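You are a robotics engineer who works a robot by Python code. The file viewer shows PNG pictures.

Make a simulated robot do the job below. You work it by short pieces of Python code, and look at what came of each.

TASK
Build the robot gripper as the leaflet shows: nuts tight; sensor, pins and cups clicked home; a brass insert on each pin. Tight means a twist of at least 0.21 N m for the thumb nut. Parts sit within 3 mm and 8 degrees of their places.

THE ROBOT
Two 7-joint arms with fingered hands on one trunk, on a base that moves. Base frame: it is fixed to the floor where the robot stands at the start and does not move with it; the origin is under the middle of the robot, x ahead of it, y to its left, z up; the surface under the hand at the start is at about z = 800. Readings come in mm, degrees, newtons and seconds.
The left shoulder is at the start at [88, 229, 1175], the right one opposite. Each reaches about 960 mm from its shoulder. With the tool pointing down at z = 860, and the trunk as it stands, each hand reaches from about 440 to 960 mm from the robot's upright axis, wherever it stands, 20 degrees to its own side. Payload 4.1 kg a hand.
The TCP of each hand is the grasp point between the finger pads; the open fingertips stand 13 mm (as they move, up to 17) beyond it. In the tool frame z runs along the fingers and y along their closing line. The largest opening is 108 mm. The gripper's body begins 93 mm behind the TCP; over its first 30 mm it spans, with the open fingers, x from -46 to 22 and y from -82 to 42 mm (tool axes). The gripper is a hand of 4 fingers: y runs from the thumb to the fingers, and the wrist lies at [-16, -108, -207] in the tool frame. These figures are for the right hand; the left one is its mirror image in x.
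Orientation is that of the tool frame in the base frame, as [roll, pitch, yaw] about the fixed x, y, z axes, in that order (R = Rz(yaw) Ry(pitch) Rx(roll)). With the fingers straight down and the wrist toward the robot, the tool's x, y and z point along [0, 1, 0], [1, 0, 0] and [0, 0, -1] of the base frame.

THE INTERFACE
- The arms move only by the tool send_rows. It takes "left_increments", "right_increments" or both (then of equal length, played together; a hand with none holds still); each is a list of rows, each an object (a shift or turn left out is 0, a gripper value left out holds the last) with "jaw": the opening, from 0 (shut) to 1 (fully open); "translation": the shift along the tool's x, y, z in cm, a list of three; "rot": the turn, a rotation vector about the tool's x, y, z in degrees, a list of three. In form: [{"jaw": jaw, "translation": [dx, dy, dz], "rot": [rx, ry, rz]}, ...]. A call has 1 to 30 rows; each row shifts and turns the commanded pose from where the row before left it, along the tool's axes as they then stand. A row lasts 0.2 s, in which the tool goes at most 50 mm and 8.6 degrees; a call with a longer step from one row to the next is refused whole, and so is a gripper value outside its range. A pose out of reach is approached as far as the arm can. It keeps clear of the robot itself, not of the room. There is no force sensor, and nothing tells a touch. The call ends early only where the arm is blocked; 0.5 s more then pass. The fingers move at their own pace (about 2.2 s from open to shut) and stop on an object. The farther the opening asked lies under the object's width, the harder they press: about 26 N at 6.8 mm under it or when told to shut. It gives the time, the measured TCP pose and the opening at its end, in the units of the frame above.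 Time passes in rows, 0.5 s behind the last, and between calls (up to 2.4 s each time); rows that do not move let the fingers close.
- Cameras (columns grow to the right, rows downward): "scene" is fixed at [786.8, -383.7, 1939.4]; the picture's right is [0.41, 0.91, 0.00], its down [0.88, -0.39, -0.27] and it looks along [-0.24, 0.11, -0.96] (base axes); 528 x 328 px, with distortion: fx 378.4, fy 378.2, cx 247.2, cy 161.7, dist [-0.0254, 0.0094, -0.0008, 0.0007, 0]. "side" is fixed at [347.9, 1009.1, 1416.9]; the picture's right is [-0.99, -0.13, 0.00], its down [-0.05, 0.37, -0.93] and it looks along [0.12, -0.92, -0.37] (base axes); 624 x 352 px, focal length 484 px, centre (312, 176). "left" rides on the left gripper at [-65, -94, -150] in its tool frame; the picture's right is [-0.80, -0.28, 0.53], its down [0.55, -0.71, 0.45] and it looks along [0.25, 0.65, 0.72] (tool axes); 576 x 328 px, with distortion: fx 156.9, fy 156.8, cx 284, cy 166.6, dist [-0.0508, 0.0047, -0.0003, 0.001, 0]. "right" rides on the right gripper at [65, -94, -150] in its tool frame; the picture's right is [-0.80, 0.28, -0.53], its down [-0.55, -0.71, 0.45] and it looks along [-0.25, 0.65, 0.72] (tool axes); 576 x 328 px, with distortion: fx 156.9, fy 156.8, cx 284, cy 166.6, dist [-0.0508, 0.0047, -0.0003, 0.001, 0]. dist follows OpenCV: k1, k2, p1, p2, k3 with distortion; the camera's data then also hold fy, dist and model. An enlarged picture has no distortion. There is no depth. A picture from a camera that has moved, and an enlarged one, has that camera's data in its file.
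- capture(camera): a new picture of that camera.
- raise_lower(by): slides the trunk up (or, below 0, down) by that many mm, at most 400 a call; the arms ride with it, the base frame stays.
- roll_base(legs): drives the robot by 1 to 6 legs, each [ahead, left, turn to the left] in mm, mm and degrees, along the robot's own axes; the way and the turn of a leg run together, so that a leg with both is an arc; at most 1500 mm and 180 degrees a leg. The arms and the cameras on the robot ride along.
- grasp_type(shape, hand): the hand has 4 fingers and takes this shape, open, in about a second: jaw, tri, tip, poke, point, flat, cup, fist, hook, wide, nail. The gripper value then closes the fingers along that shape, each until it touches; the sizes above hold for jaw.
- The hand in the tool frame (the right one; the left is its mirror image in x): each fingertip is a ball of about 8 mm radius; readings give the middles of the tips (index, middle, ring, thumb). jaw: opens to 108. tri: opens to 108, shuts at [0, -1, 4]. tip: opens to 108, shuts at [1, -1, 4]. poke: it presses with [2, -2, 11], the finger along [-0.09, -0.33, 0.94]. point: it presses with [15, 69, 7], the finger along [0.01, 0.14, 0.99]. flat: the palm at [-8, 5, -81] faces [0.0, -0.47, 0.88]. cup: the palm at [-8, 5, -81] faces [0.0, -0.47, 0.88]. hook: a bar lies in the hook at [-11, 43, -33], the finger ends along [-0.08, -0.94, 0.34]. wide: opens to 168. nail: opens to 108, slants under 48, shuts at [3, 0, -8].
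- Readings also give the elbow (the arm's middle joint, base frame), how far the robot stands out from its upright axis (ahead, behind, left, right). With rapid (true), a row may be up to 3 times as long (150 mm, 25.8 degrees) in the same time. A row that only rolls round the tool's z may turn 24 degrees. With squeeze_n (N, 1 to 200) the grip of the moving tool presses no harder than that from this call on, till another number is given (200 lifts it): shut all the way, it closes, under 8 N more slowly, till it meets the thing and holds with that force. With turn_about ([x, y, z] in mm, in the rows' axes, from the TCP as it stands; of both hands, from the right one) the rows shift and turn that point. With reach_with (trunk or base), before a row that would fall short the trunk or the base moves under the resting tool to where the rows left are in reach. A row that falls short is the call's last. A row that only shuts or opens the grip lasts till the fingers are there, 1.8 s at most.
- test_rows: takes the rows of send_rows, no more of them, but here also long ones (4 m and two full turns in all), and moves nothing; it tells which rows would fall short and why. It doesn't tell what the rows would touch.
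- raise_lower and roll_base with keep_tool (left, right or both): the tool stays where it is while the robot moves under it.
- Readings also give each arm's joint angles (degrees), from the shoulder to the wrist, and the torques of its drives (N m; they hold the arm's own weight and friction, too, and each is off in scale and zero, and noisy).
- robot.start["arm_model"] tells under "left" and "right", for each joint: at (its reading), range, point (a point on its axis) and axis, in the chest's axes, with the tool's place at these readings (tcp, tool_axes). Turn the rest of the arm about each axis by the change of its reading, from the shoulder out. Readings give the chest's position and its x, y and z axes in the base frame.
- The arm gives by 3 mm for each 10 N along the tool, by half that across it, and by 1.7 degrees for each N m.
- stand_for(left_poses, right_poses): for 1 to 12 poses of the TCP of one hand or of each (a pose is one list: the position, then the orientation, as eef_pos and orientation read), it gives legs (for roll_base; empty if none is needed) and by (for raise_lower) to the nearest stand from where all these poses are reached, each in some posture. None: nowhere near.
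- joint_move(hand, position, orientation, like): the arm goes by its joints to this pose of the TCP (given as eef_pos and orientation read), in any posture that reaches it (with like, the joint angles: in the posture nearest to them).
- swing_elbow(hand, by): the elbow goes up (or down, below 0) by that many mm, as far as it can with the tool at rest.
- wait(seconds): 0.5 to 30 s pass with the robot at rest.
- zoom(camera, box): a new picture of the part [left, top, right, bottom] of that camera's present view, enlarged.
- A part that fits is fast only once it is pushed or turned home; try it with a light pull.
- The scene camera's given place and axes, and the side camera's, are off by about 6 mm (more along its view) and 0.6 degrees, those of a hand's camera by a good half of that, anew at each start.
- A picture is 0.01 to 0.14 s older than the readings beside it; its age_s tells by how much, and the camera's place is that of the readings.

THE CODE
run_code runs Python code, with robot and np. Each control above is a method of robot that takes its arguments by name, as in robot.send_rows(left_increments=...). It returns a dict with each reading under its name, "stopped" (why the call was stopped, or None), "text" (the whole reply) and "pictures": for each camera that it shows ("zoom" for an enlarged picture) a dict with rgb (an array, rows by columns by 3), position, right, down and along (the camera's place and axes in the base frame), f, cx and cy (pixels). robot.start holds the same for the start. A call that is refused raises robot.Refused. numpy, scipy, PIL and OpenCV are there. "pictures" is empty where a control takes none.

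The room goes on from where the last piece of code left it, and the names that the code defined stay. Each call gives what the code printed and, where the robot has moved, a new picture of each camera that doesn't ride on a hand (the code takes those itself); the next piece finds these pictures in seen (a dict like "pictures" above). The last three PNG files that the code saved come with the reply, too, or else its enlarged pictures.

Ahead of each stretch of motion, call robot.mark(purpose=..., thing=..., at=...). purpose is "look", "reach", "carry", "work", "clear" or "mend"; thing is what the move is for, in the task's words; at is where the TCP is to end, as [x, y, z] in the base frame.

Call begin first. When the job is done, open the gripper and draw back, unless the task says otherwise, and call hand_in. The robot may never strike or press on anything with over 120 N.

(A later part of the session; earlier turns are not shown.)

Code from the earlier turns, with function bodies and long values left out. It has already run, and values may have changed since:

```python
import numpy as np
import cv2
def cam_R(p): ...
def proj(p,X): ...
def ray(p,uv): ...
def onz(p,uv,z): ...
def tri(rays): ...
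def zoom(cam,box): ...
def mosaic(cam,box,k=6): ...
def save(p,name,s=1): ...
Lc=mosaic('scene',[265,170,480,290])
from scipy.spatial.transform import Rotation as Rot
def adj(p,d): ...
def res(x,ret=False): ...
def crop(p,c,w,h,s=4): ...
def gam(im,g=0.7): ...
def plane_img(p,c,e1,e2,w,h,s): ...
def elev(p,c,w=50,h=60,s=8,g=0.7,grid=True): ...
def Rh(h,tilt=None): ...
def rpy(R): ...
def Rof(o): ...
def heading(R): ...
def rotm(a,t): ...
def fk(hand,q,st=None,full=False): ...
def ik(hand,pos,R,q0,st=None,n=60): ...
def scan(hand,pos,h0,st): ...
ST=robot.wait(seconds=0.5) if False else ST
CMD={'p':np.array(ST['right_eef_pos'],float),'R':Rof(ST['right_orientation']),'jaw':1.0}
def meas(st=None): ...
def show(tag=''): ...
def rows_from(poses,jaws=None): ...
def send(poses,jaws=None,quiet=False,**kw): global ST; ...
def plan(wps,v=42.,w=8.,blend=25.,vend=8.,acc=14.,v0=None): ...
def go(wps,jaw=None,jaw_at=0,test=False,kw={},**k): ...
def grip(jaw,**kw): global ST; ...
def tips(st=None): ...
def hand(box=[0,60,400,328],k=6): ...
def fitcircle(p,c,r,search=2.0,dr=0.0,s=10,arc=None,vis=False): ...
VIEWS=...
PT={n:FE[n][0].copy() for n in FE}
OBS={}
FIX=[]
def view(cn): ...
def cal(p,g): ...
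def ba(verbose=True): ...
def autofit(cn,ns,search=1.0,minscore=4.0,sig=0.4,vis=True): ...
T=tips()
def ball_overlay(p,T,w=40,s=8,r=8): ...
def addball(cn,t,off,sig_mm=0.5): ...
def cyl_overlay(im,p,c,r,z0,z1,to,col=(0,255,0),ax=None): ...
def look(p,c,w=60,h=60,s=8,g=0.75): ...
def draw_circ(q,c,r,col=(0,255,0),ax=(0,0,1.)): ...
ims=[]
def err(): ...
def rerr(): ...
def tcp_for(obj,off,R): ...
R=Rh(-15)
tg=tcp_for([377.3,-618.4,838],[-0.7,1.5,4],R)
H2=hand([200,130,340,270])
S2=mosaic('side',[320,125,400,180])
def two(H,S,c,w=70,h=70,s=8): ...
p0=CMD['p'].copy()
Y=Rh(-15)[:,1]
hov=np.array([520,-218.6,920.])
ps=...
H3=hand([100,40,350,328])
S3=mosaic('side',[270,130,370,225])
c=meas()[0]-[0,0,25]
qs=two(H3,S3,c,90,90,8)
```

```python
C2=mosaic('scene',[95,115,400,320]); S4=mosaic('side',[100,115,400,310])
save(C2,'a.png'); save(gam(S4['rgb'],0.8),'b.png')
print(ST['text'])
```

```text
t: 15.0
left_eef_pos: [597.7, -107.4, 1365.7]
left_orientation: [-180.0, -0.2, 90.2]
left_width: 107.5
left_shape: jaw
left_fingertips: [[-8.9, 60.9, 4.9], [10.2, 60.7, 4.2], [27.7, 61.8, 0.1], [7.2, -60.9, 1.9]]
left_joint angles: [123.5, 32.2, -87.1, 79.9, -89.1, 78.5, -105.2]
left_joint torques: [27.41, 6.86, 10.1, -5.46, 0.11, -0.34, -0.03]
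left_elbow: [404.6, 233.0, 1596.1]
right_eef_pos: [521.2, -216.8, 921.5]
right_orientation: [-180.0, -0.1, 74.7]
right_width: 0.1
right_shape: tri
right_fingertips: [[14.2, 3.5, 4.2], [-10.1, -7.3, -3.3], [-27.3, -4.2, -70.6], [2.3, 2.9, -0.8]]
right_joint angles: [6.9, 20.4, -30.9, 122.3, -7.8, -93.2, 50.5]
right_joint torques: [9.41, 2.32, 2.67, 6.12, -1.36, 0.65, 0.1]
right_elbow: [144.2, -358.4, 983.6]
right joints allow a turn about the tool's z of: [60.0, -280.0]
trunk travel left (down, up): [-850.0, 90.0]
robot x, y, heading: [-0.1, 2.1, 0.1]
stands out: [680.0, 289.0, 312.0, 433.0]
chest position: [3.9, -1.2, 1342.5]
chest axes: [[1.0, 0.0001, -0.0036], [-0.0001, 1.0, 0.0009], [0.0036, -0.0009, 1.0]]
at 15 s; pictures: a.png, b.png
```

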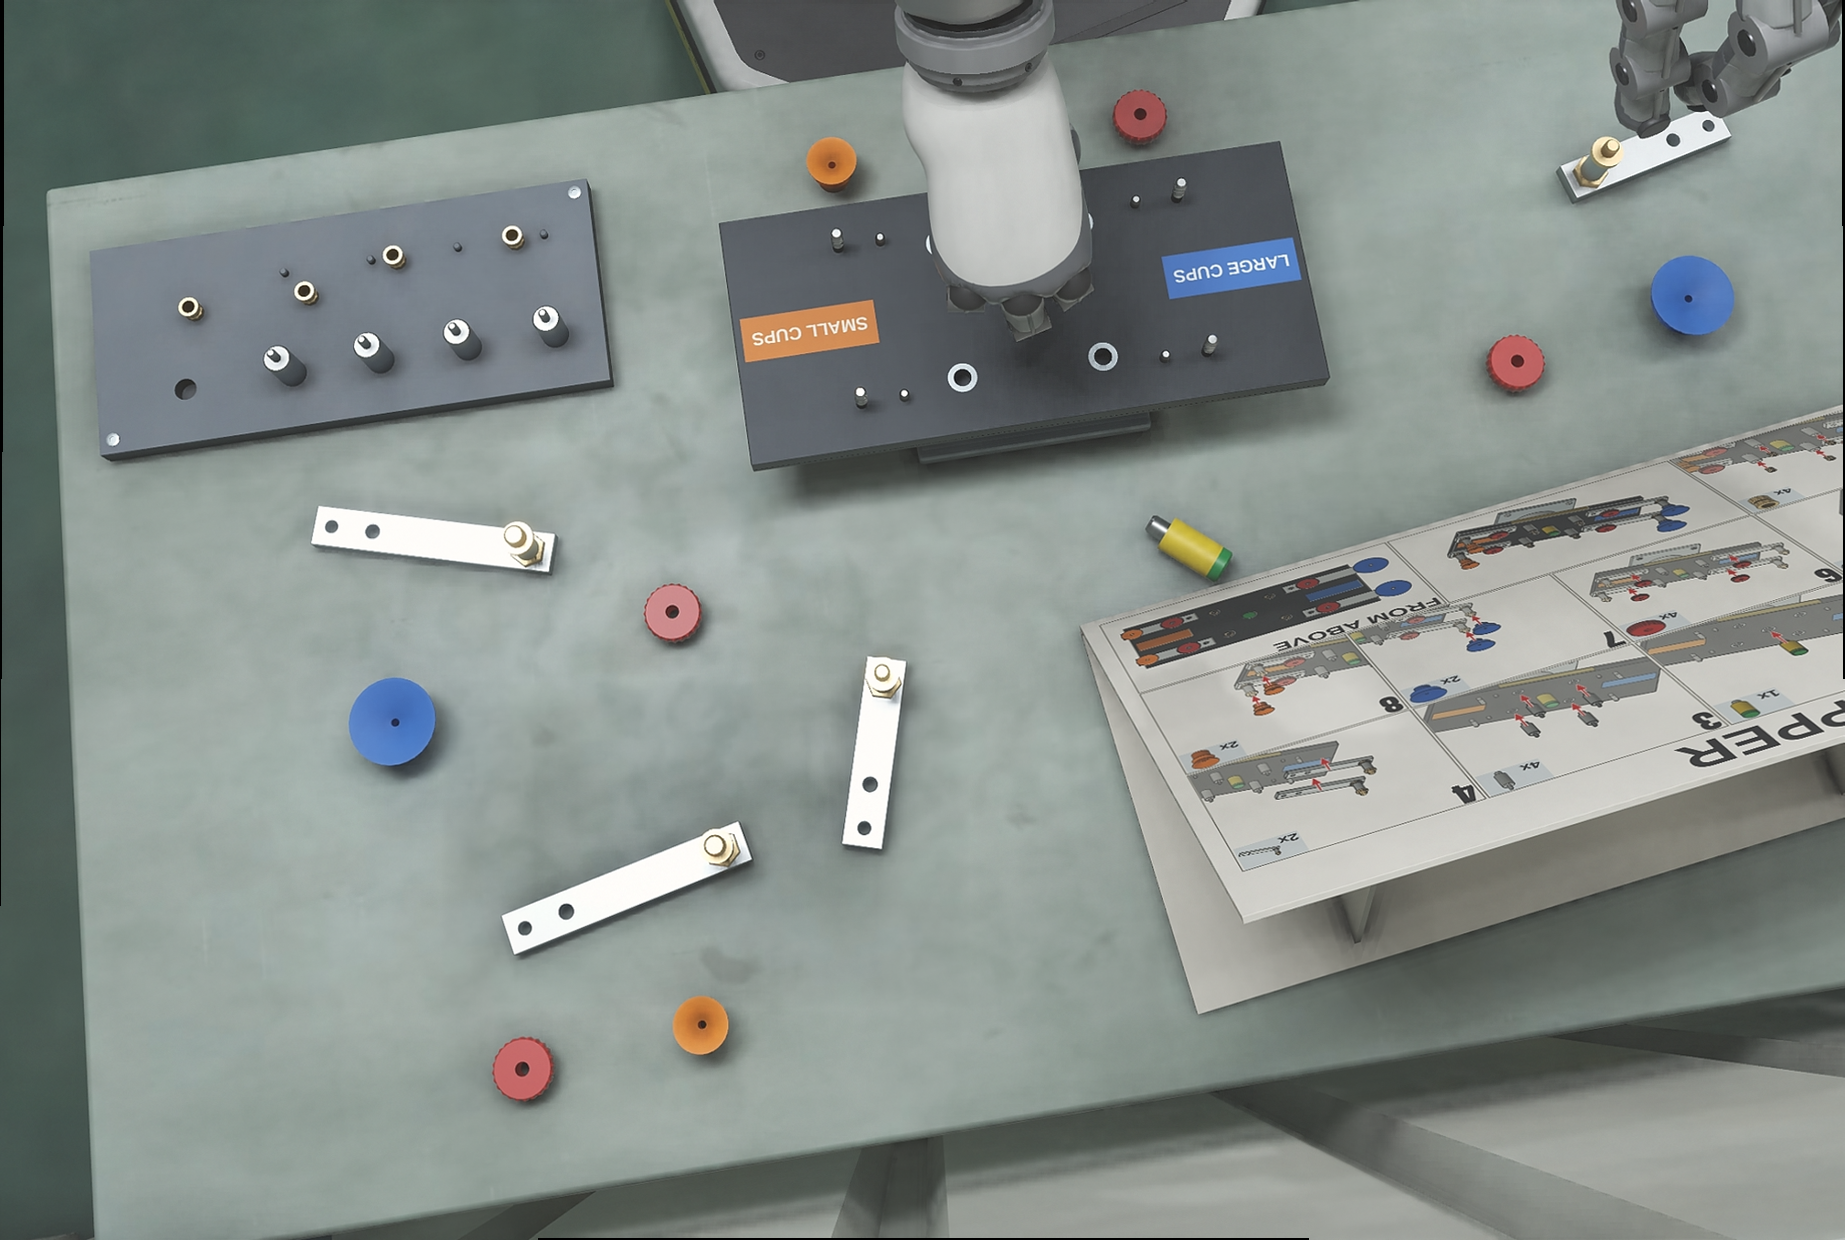

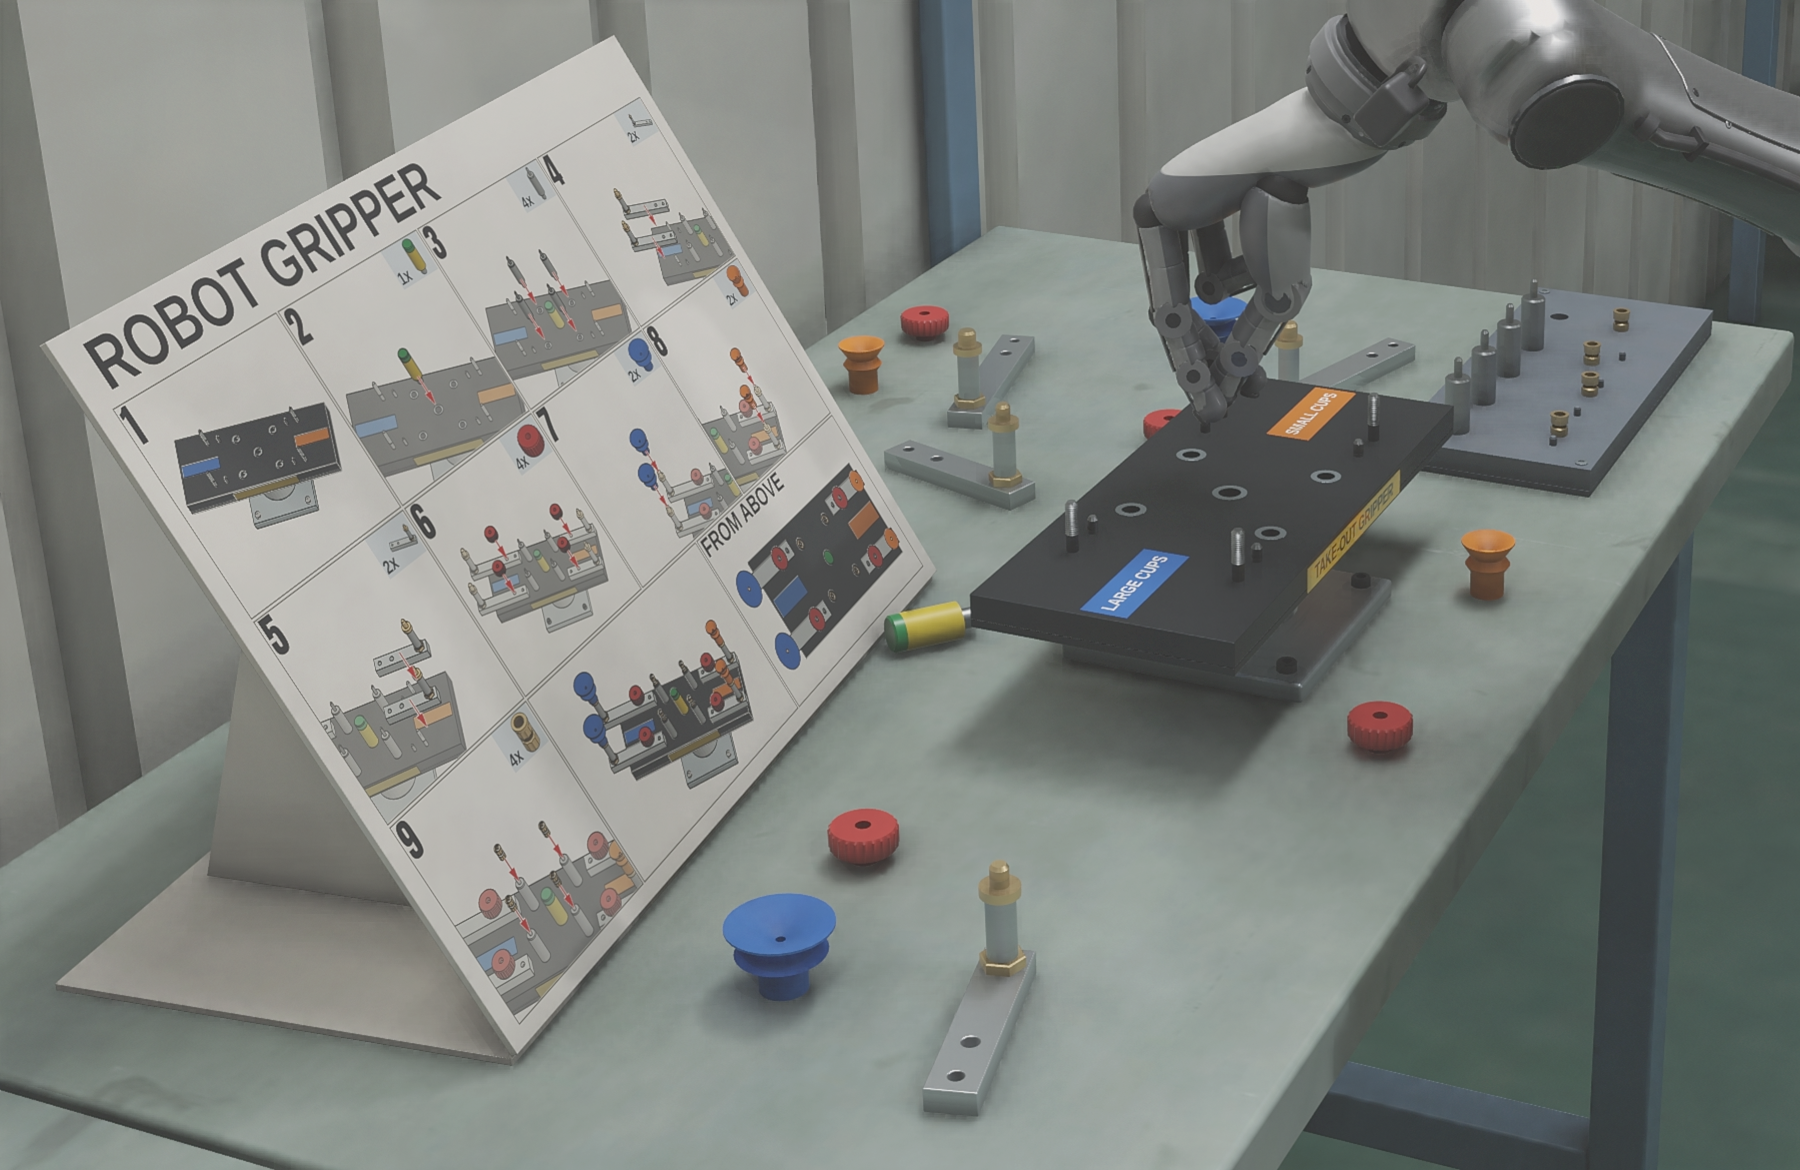

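```python
VIEWS['H3']=(H3,'right')
im=autofit('H3',['hC','hBN','hON','hBF','n1','n2','o1r'],3.0,sig=0.5)
for n,uv in dict(sBN=(336,525),sBF=(459,369),sON=(727,723.5),dBN=(388.5,565.5),cBN=(102,518),cBF=(364,297)).items(): OBS['H3',n]=(np.array(uv)*2.,2.5)
ba()
save(im,'b.png')
c=view('C1'); s_=view('S1'); C2c=cal(C2,'scene'); S4c=cal(S4,'side')
for nm,a,b in (('BR',(1081,625),(933,573)),('TR',(1245,918),(614,36))):
    print(nm,tri([ray(C2c,a),ray(S4c,b)]))
Lcc=cal(Lc,'scene')
print('BL',tri([ray(Lcc,(833,68)),ray(S4c,(517,1056))]),'TL',tri([ray(Lcc,(1248,275)),ray(S4c,(46,346))]))
zc=810.2
print(onz(C2c,(1224,568),zc),onz(C2c,(1166,532),zc),onz(C2c,(1149,521),zc))
cs=onz(C2c,(1190,547),zc)
im=plane_img(C2c,cs,[1,0,0],[0,-1,0],80,80,10); im2=plane_img(cal(H3,'right'),cs,[1,0,0],[0,-1,0],80,80,10); print(cs)
save(np.hstack([im,im2]),'a.png')
```

```text
scene [-0.65 -3.54 -0.65 -0.97  0.23  0.12] sd [0.9  1.21 1.02 0.05 0.04 0.05]
side [-0.94  0.66  1.73 -0.4  -0.17 -0.11] sd [1.57 0.57 1.72 0.02 0.05 0.03]
left [ 2.68 -0.74 -0.03  0.29 -0.27  0.04] sd [0.76 0.51 0.49 0.04 0.04 0.04]
right [-0.89 -0.82  4.27  0.14  0.14 -0.17] sd [0.38 0.46 0.64 0.05 0.05 0.06]
HR [-0.04 -0.68 -0.2  -0.08  0.03 -0.05]
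H1 [-0.2   0.33  0.27  0.05 -0.03  0.05]
H3 [ 0.24  0.12 -0.03  0.03  0.01 -0.01]
Bc n 40 med 0.16 worst []
C1 n 29 med 0.12 worst []
Bs n 24 med 0.18 worst []
('S1', (np.float64(405.0), np.float64(-618.0), np.float64(883.0))) [ 0.12 -0.46]
('S1', (np.float64(401.0), np.float64(-636.0), np.float64(883.0))) [-0.19  1.26]
('S1', (np.float64(350.0), np.float64(-614.0), np.float64(883.0))) [1.64 0.76]
HL n 30 med 0.17 worst []
HR n 44 med 0.16 worst []
H1 n 21 med 0.21 worst []
('H1', (np.float64(405.0), np.float64(-618.0), np.float64(883.0))) [ 0.58 -0.7 ]
('H1', (np.float64(401.0), np.float64(-636.0), np.float64(883.0))) [ 0.21 -1.8 ]
H3 n 13 med 0.36 worst []
BR (array([ 670.73, -249.92,  804.57]), [0.5918464038486654, 0.591846403848529])
TR (array([ 818.61, -270.94, 1064.75]), [0.6994539830585894, 0.6994539830588761])
BL (array([727.12, 165.01, 804.84]), [0.3302722788340973, 0.33027227883398813]) TL (array([ 875.74,  144.19, 1063.79]), [0.41360644369898864, 0.4136064436988964])
[ 673.85 -173.27  810.2 ] [ 645.69 -191.94  810.2 ] [ 637.18 -197.35  810.2 ]
[ 657.42 -184.22  810.2 ]
at 15 s; pictures: b.png, a.png
```

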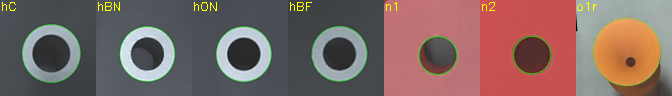

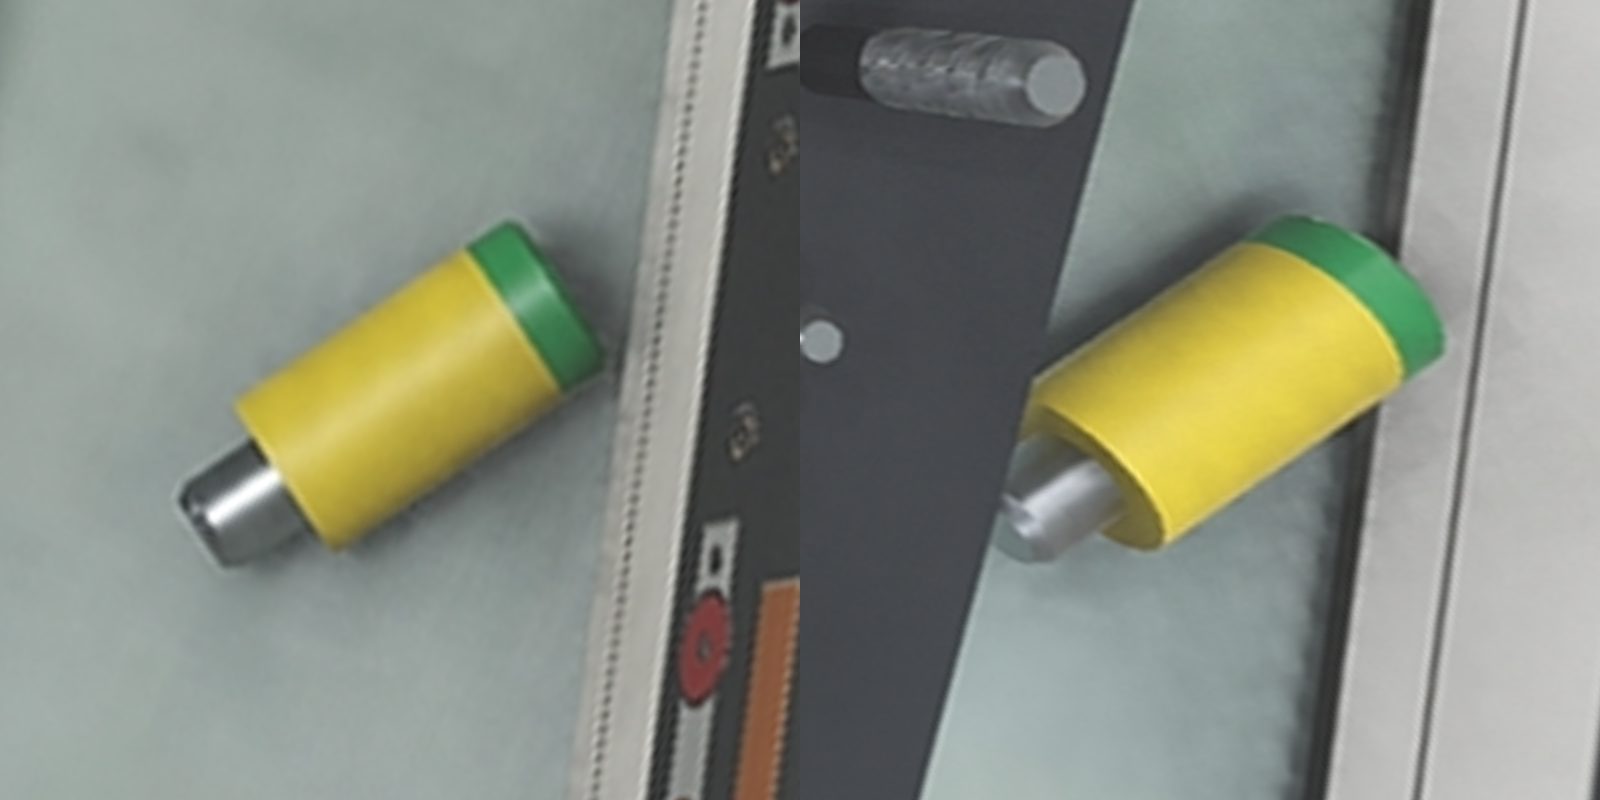

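```python
A=np.array([np.cos(np.radians(33.5)),np.sin(np.radians(33.5)),0]); SB=np.array([646.0,-191.9,810.2])
gp=SB+A*14
robot.mark(purpose="mend",thing="sensor",at=[float(v) for v in gp+[0,0,4]])
ST=robot.grasp_type(shape="tip",hand="right"); CMD['jaw']=1.0; show(); print(ST['right_fingertips'])
wp=[([630,-192,930],-45),(gp+[0,0,62],-56.5)]
go(wp,jaw=0.27,test=True)
go(wp,jaw=0.27,v=36)
print(ST['right_fingertips'],ST['right_joint angles'])
H4=hand([150,100,380,300]); S5=mosaic('side',[200,100,330,235]); 
save(gam(S5['rgb']),'a.png',1.5); save(H4,'b.png',0.8)
```

```text
t 15.9 pos [ 521.2 -216.8  921.5] h -15.3 err [1.2 1.8 1.5] rerr [-0.08 -0.29 -0.1 ] w 101.5 stopped None
[[0.8, 58.3, 4.7], [-10.4, -6.7, -49.2], [-26.7, -8.5, -61.2], [-6.6, -55.0, 4.3]]
9 every row is in reach
right fingertips at the last pose, as now bent (base frame): [[693.0, -234.0, 871.0], [647.0, -185.0, 923.0], [631.0, -192.0, 933.0], [621.0, -139.0, 870.0]]
 t 18.7 pos [ 658.5 -184.5  874.8] h -56.5 err [ 0.83 -0.33  2.6 ] rerr [-0.14  0.03  0.  ] w 27.6 stopped None
[[-0.3, 21.6, 3.6], [-9.3, -4.4, -51.1], [-26.6, -7.8, -59.5], [-1.0, -22.7, 3.6]] [27.9, 2.8, -25.4, 78.0, -22.3, -97.7, 83.3]
at 19 s; pictures: scene, side, a.png, b.png
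```

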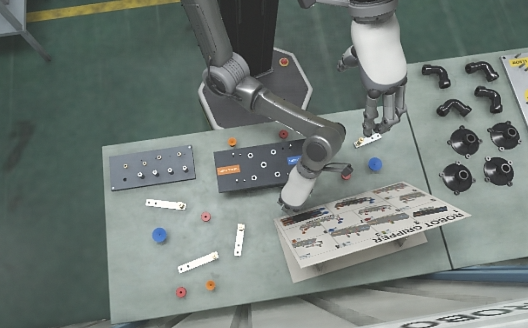

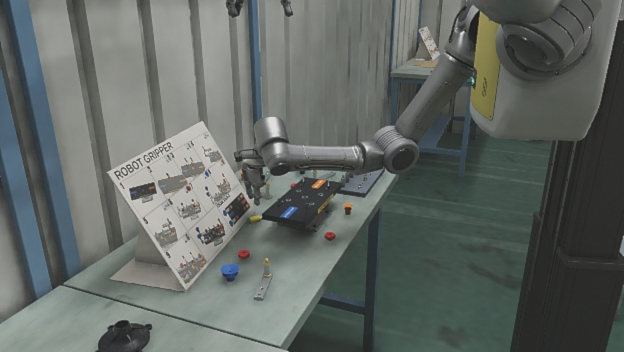

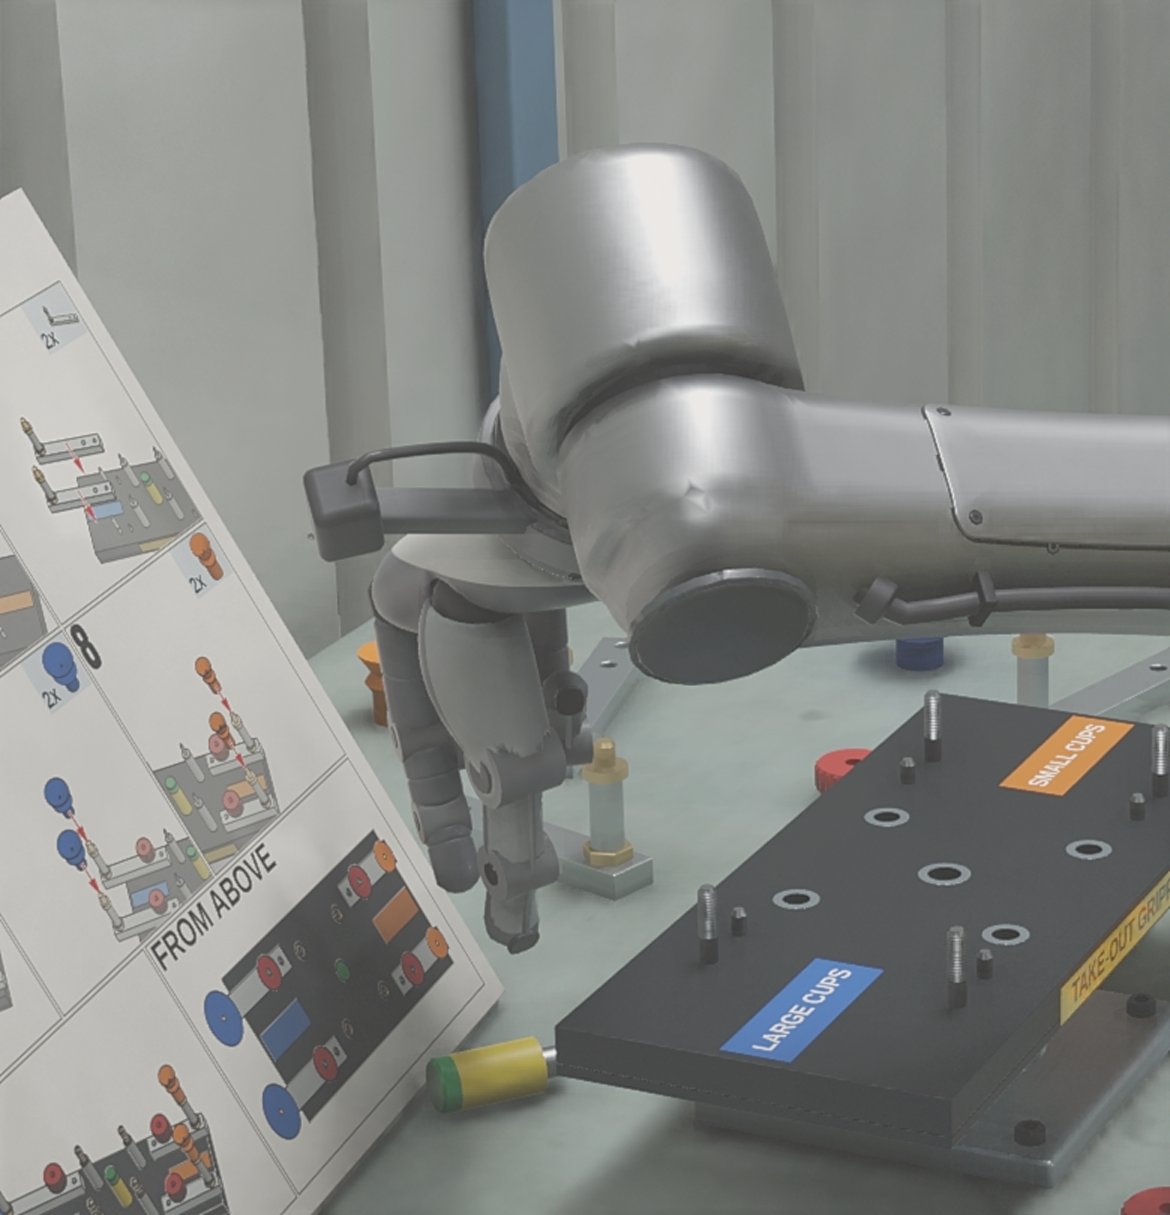

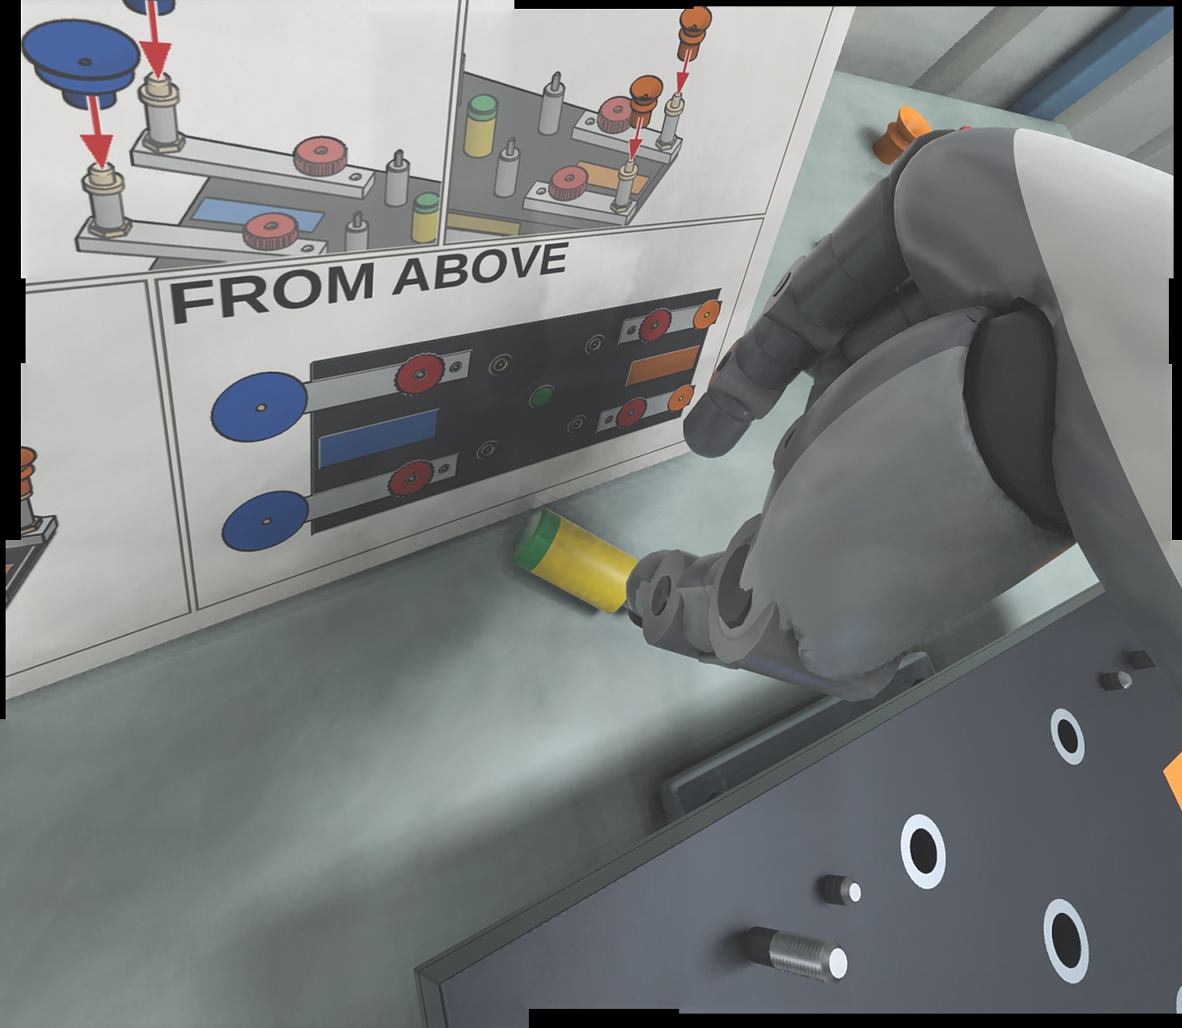

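```python
VIEWS['H4']=(H4,'right')
im=autofit('H4',['hC','hBF','hOF'],3.0,sig=0.4)
for n,uv in dict(sBF=(838,962.5),dBF=(854,891.5),cBF=(441,983)).items(): OBS['H4',n]=(np.array(uv)/0.8,1.5)
ba()
def Rt(h,tilt=0,pitch=0):
    """heading h; tilt>0 leans the hand toward its +x side; pitch>0 leans it toward its +y side"""
    return Rh(h)@Rot.from_euler('y',-tilt,degrees=True).as_matrix()@Rot.from_euler('x',pitch,degrees=True).as_matrix()
print(Rt(0,45)@[0,0,-1],Rt(0,0,10)@[0,0,-1])
def armz(q):
    p,R,pts,axs=fk('right',q,ST,True); return pts[3:].round()
q=ST['right_joint angles']; print(armz(q))
for nm,pos,h,t in [('plate blue',[545,-125,883],-15,55),('plate near',[495,-210,883],75,55),('plate near',[500,-212,883],45,55),('ins',[519,-218,890],75,-35),('ins',[519,-218,890],45,-35),('ins',[519,-218,890],-15,-35),('ins',[519,-218,890],15,-35),('table',[520,0,813],20,50),('table',[630,-290,813],-15,45)]:
    q2,e=ik('right',np.array(pos,float),Rt(h,t),q,ST,200); print(nm,h,t,'%.3f'%e,q2.round(),armz(q2).tolist())
C2c=cal(C2,'scene'); SB=onz(C2c,(1166,532),zc); print(SB,PT['hC'])
qv=look(view('H4'),SB+A*15,60,60,10)
draw_circ(qv,SB,9,(255,0,0),A); draw_circ(qv,SB+A*33,9,(255,0,0),A); draw_circ(qv,SB+A*28,9,(255,0,0),A)
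save(qv,'a.png')
```

```text
scene [-0.68 -3.57 -0.68 -0.97  0.23  0.13] sd [0.8  1.15 0.87 0.05 0.04 0.05]
side [-0.69  0.65  1.49 -0.39 -0.16 -0.1 ] sd [1.37 0.56 1.44 0.02 0.05 0.03]
left [ 2.64 -0.68 -0.1   0.3  -0.26  0.05] sd [0.66 0.41 0.46 0.04 0.03 0.04]
right [-0.93 -0.78  4.37  0.13  0.17 -0.19] sd [0.34 0.42 0.57 0.05 0.05 0.05]
HR [-0.01 -0.75 -0.31 -0.08  0.01 -0.03]
H1 [-0.17  0.27  0.21  0.05 -0.04  0.06]
H3 [ 0.29  0.09 -0.16  0.03  0.01  0.  ]
H4 [-0.09  0.08  0.26 -0.    0.03 -0.04]
Bc n 40 med 0.17 worst []
C1 n 29 med 0.12 worst []
Bs n 24 med 0.18 worst []
('S1', (np.float64(405.0), np.float64(-618.0), np.float64(883.0))) [ 0.21 -0.43]
('S1', (np.float64(401.0), np.float64(-636.0), np.float64(883.0))) [-0.1   1.29]
('S1', (np.float64(350.0), np.float64(-614.0), np.float64(883.0))) [1.71 0.79]
HL n 30 med 0.19 worst []
HR n 44 med 0.16 worst []
H1 n 21 med 0.21 worst []
('H1', (np.float64(405.0), np.float64(-618.0), np.float64(883.0))) [ 0.89 -0.38]
('H1', (np.float64(401.0), np.float64(-636.0), np.float64(883.0))) [ 0.54 -1.47]
H3 n 13 med 0.32 worst []
H4 n 6 med 0.23 worst []
[0.   0.71 0.71] [ 0.17 -0.    0.98]
[[ 279. -225. 1016.]
 [ 376. -173. 1004.]
 [ 583. -100. 1083.]
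 [ 602. -128. 1039.]]
plate blue -15 55 0.002 [  21.   -9.  -38.   68.  -56. -104.   32.] [[221.0, -148.0, 998.0], [298.0, -78.0, 964.0], [482.0, 58.0, 1015.0], [504.0, 14.0, 990.0]]
plate near 75 55 0.000 [ 19.  61. -77. 113. -49. -37.  38.] [[183.0, -550.0, 1148.0], [227.0, -483.0, 1072.0], [312.0, -273.0, 1015.0], [356.0, -250.0, 990.0]]
plate near 45 55 0.001 [ 18.  45. -76. 115. -38. -73.  32.] [[193.0, -483.0, 1072.0], [229.0, -395.0, 1017.0], [310.0, -175.0, 1015.0], [359.0, -177.0, 990.0]]
ins 75 -35 0.000 [ 30.  39. -29.  83.  97. -90. -35.] [[289.0, -445.0, 1098.0], [396.0, -419.0, 1084.0], [618.0, -357.0, 1050.0], [603.0, -318.0, 1014.0]]
ins 45 -35 0.000 [ 16.  42. -22. 100.  87. -69. -11.] [[205.0, -480.0, 1075.0], [311.0, -450.0, 1066.0], [536.0, -388.0, 1050.0], [541.0, -347.0, 1014.0]]
ins -15 -35 0.000 [ -6.  30. -22. 120.  17. -52.  60.] [[60.0, -421.0, 1006.0], [160.0, -376.0, 998.0], [380.0, -317.0, 1050.0], [419.0, -302.0, 1014.0]]
ins 15 -35 0.000 [  3.  42. -21. 114.  59. -51.  24.] [[124.0, -484.0, 1054.0], [226.0, -443.0, 1043.0], [449.0, -373.0, 1050.0], [474.0, -341.0, 1014.0]]
table 20 50 0.000 [ 23.   1. -72.  74. -36. -93.  41.] [[232.0, -201.0, 993.0], [270.0, -110.0, 945.0], [368.0, 102.0, 958.0], [410.0, 82.0, 930.0]]
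table -15 45 0.000 [ 28.  17. -47.  68. -22. -90.  48.] [[280.0, -308.0, 1024.0], [363.0, -257.0, 973.0], [560.0, -132.0, 971.0], [584.0, -170.0, 940.0]]
[ 645.67 -191.8   810.2 ] [ 519.94 -217.24  870.01]
at 19 s; pictures: a.png
```

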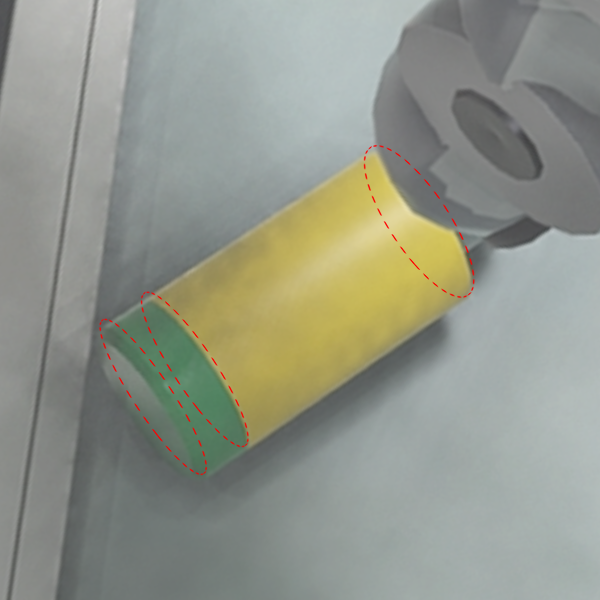

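```python
def settle(tg,R=None,tol=0.5,n=2,gain=1.0,axes=(1,1,1)):
    for i in range(n):
        e=(np.asarray(tg)-meas()[0])*axes
        Rc=CMD['R']; ra=0
        if R is not None:
            dR=Rot.from_matrix(R@meas()[1].T); ra=np.degrees(dR.magnitude()); 
            if ra>0.4: Rc=dR.as_matrix()@Rc
        if np.linalg.norm(e)<tol and ra<=0.4: break
        send([(CMD['p']+gain*e,Rc)])
gp=SB+A*11; R=Rh(-56.5)
tg=tcp_for(gp+[0,0,0.2],[-0.5,0.3,3.6],R); print(tg)
go([(tg-err()+[0,0,12],None),(tg-err(),None)],jaw=0.245,v=20,vend=4,acc=7)
print(ST['right_fingertips'],tips())
S6=mosaic('side',[225,180,300,235]); H5=hand([220,150,340,250])
save(np.hstack([q['rgb'] for q in two(H5,S6,gp+[0,0,10],80,80,8)]),'a.png')
```

```text
[ 655.09 -185.2   814.  ]
 t 20.2 pos [ 654.7 -185.4  814.5] h -56.5 err [ 0.43 -0.52  3.1 ] rerr [-0.14  0.03  0.  ] w 26.4 stopped None
[[0.0, 21.2, 4.0], [-9.3, -4.4, -51.1], [-26.6, -7.8, -59.5], [-1.2, -21.1, 3.0]] [[ 666.4  -203.09  810.54]
 [ 644.54 -186.74  865.61]
 [ 628.24 -193.43  874.03]
 [ 642.05 -168.47  811.47]]
at 20 s; pictures: scene, side, a.png
```

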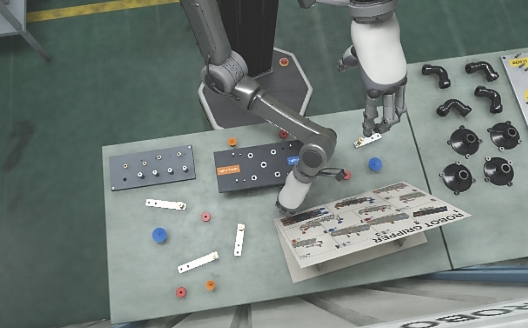

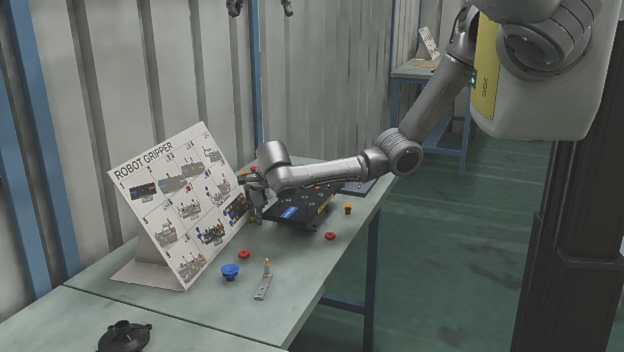

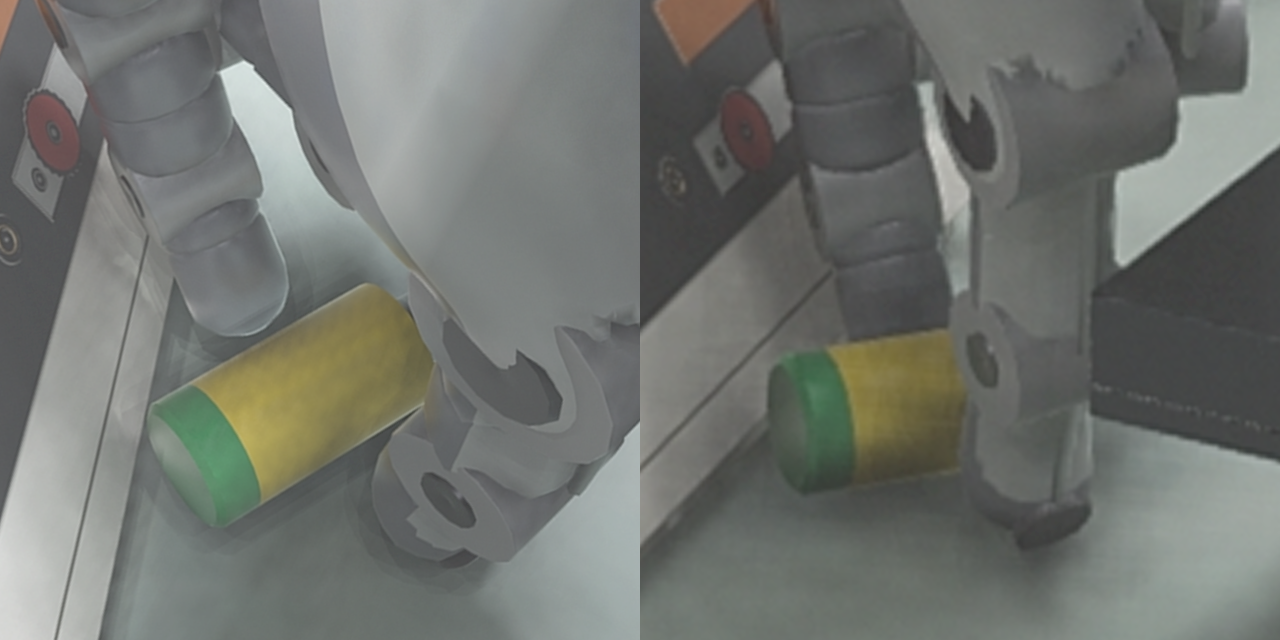

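```python
grip(0,squeeze_n=6); print(ST['text'])
S6=mosaic('side',[225,180,300,235]); H5=hand([220,150,340,250])
save(np.hstack([q['rgb'] for q in two(H5,S6,gp+[0,0,10],80,80,8)]),'a.png')
```

```text
grip t 21.3 pos [ 654.8 -185.5  814.3] h -56.5 err [ 0.53 -0.62  2.9 ] rerr [-0.14  0.03  0.  ] w 14.1 stopped None
  tips [[1.5, 13.1, 4.0], [-9.2, -3.9, -52.9], [-27.1, -6.5, -62.5], [0.7, -17.6, 3.1]]
t: 21.3
left_eef_pos: [598.4, -105.7, 1365.2]
left_orientation: [-180.0, -0.2, 90.2]
left_width: 107.5
left_shape: jaw
left_fingertips: [[-8.9, 60.9, 4.9], [10.2, 60.7, 4.2], [27.7, 61.8, 0.1], [7.2, -60.9, 1.9]]
left_joint angles: [123.5, 32.2, -87.1, 80.1, -89.1, 78.5, -105.0]
left_joint torques: [28.1, 7.0, 9.8, -5.03, 0.07, -0.22, 0.02]
left_elbow: [401.5, 233.6, 1596.0]
right_eef_pos: [654.8, -185.5, 814.3]
right_orientation: [179.9, 0.1, 33.5]
right_width: 14.1
right_shape: tip
right_fingertips: [[1.5, 13.1, 4.0], [-9.2, -3.9, -52.9], [-27.1, -6.5, -62.5], [0.7, -17.6, 3.1]]
right_joint angles: [26.2, 2.8, -27.6, 70.2, -22.2, -89.8, 88.6]
right_joint torques: [15.23, -1.68, 1.6, 6.26, -1.29, 0.07, 0.0]
right_elbow: [265.4, -229.0, 1011.4]
right joints allow a turn about the tool's z of: [70.0, -180.0]
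trunk travel left (down, up): [-850.0, 90.0]
robot x, y, heading: [-0.1, 2.1, 0.1]
stands out: [698.0, 289.0, 312.0, 310.0]
chest position: [6.2, -0.2, 1342.6]
chest axes: [[1.0, 0.0, -0.0043], [0.0, 1.0, 0.0005], [0.0043, -0.0005, 1.0]]
at 21 s; pictures: scene, side, a.png
```

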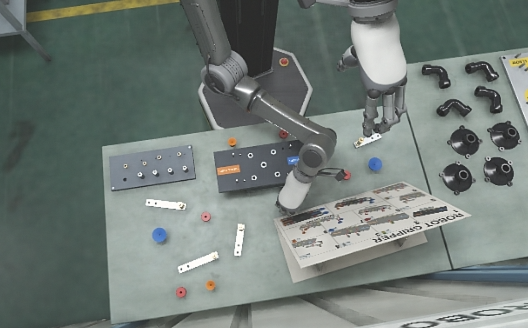

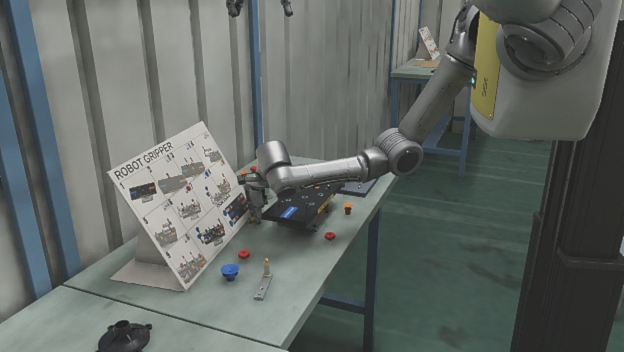

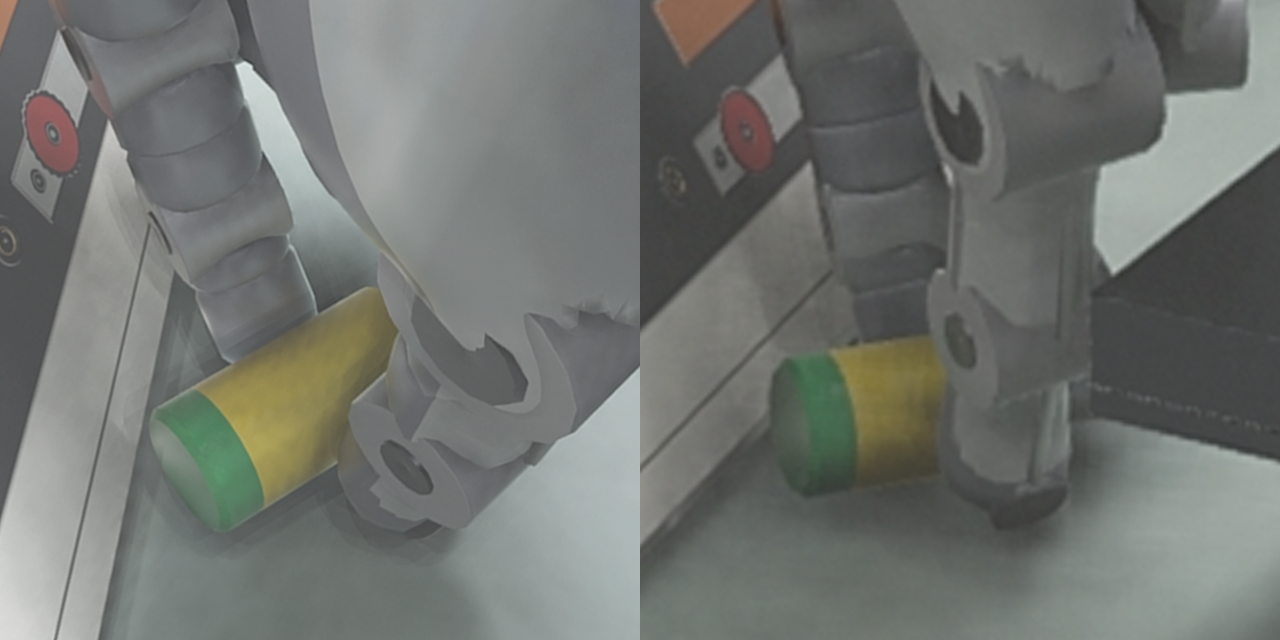

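```python
robot.mark(purpose="mend",thing="sensor",at=[490,-207,883])
p0=CMD['p'].copy()
send([(p0+[-0.5,0,3],CMD['R']),(p0+[-2,0,10],CMD['R']),(p0+[-4,0,20],CMD['R']),(p0+[-5,0,28],CMD['R'])]); print(ST['right_fingertips'])
S6=mosaic('side',[225,170,300,230]); H5=hand([220,150,340,250])
save(np.hstack([q['rgb'] for q in two(H5,S6,meas()[0],80,80,8)]),'a.png')
spot=np.array([489.6,-209,879.2]); tg=tcp_for(spot,[1.1,-2.3,4.2],Rh(75))
wp=[([640,-186,925],-35),([560,-200,935],20),(tg+[0,0,40],68),(tg+[0,0,8],75)]
go(wp,test=True,v=36)
```

```text
t 22.6 pos [ 649.2 -185.6  838.6] h -56.5 err [-0.07 -0.72 -0.8 ] rerr [-0.14  0.03  0.  ] w 8.8 stopped None
[[1.1, 13.4, 5.0], [-8.8, -1.6, -64.0], [-27.3, -5.1, -70.1], [0.0, -15.9, 4.3]]
19 every row is in reach
right fingertips at the last pose, as now bent (base frame): [[494.0, -193.0, 887.0], [500.0, -211.0, 955.0], [516.0, -218.0, 962.0], [488.0, -221.0, 888.0]]
at 23 s; pictures: scene, side, a.png
```

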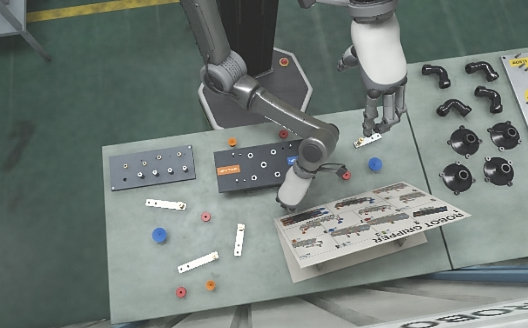

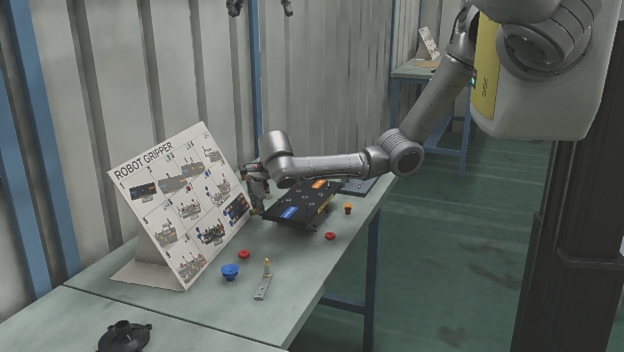

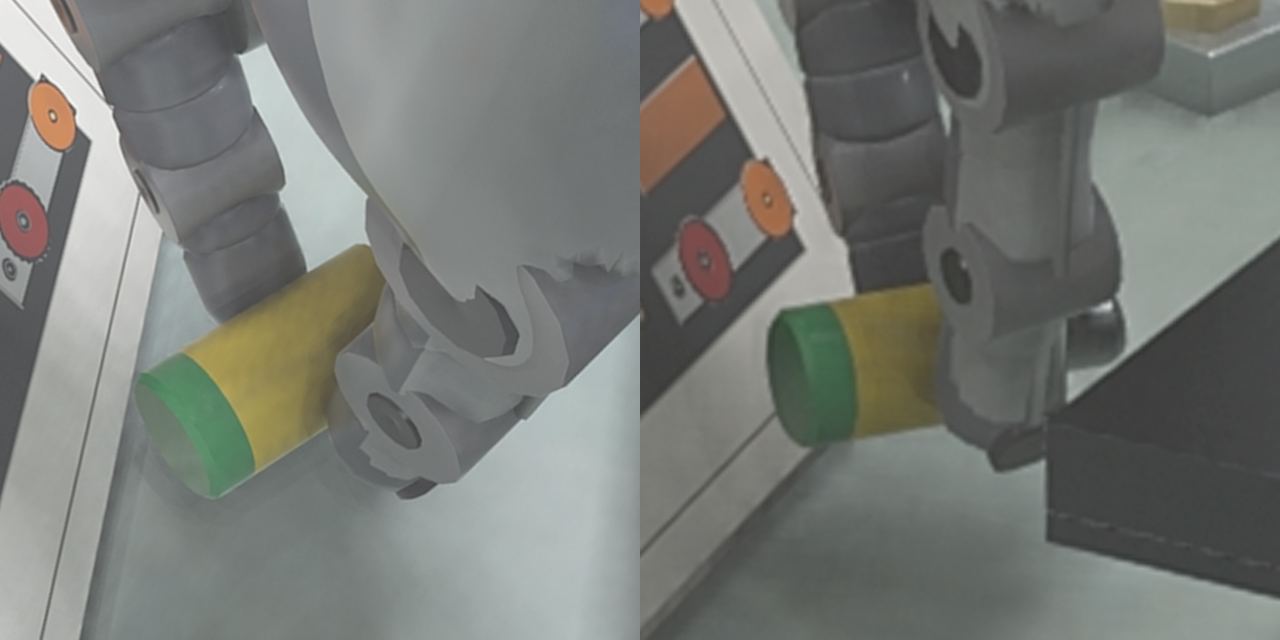

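```python
ST=robot.wait(seconds=1.5); show(); print(ST['right_fingertips'])
S7=mosaic('side',[225,170,300,230]); H6=hand([220,150,340,250])
save(np.hstack([q['rgb'] for q in two(H6,S7,meas()[0],80,80,8)]),'a.png')
```

```text
t 24.1 pos [ 649.2 -185.2  838.9] h -56.5 err [-0.07 -0.32 -0.5 ] rerr [-0.14  0.03  0.  ] w 8.7 stopped None
[[1.1, 13.4, 5.0], [-9.5, -1.7, -63.9], [-27.3, -5.1, -70.1], [0.0, -15.9, 4.3]]
at 24 s; pictures: scene, side, a.png
```

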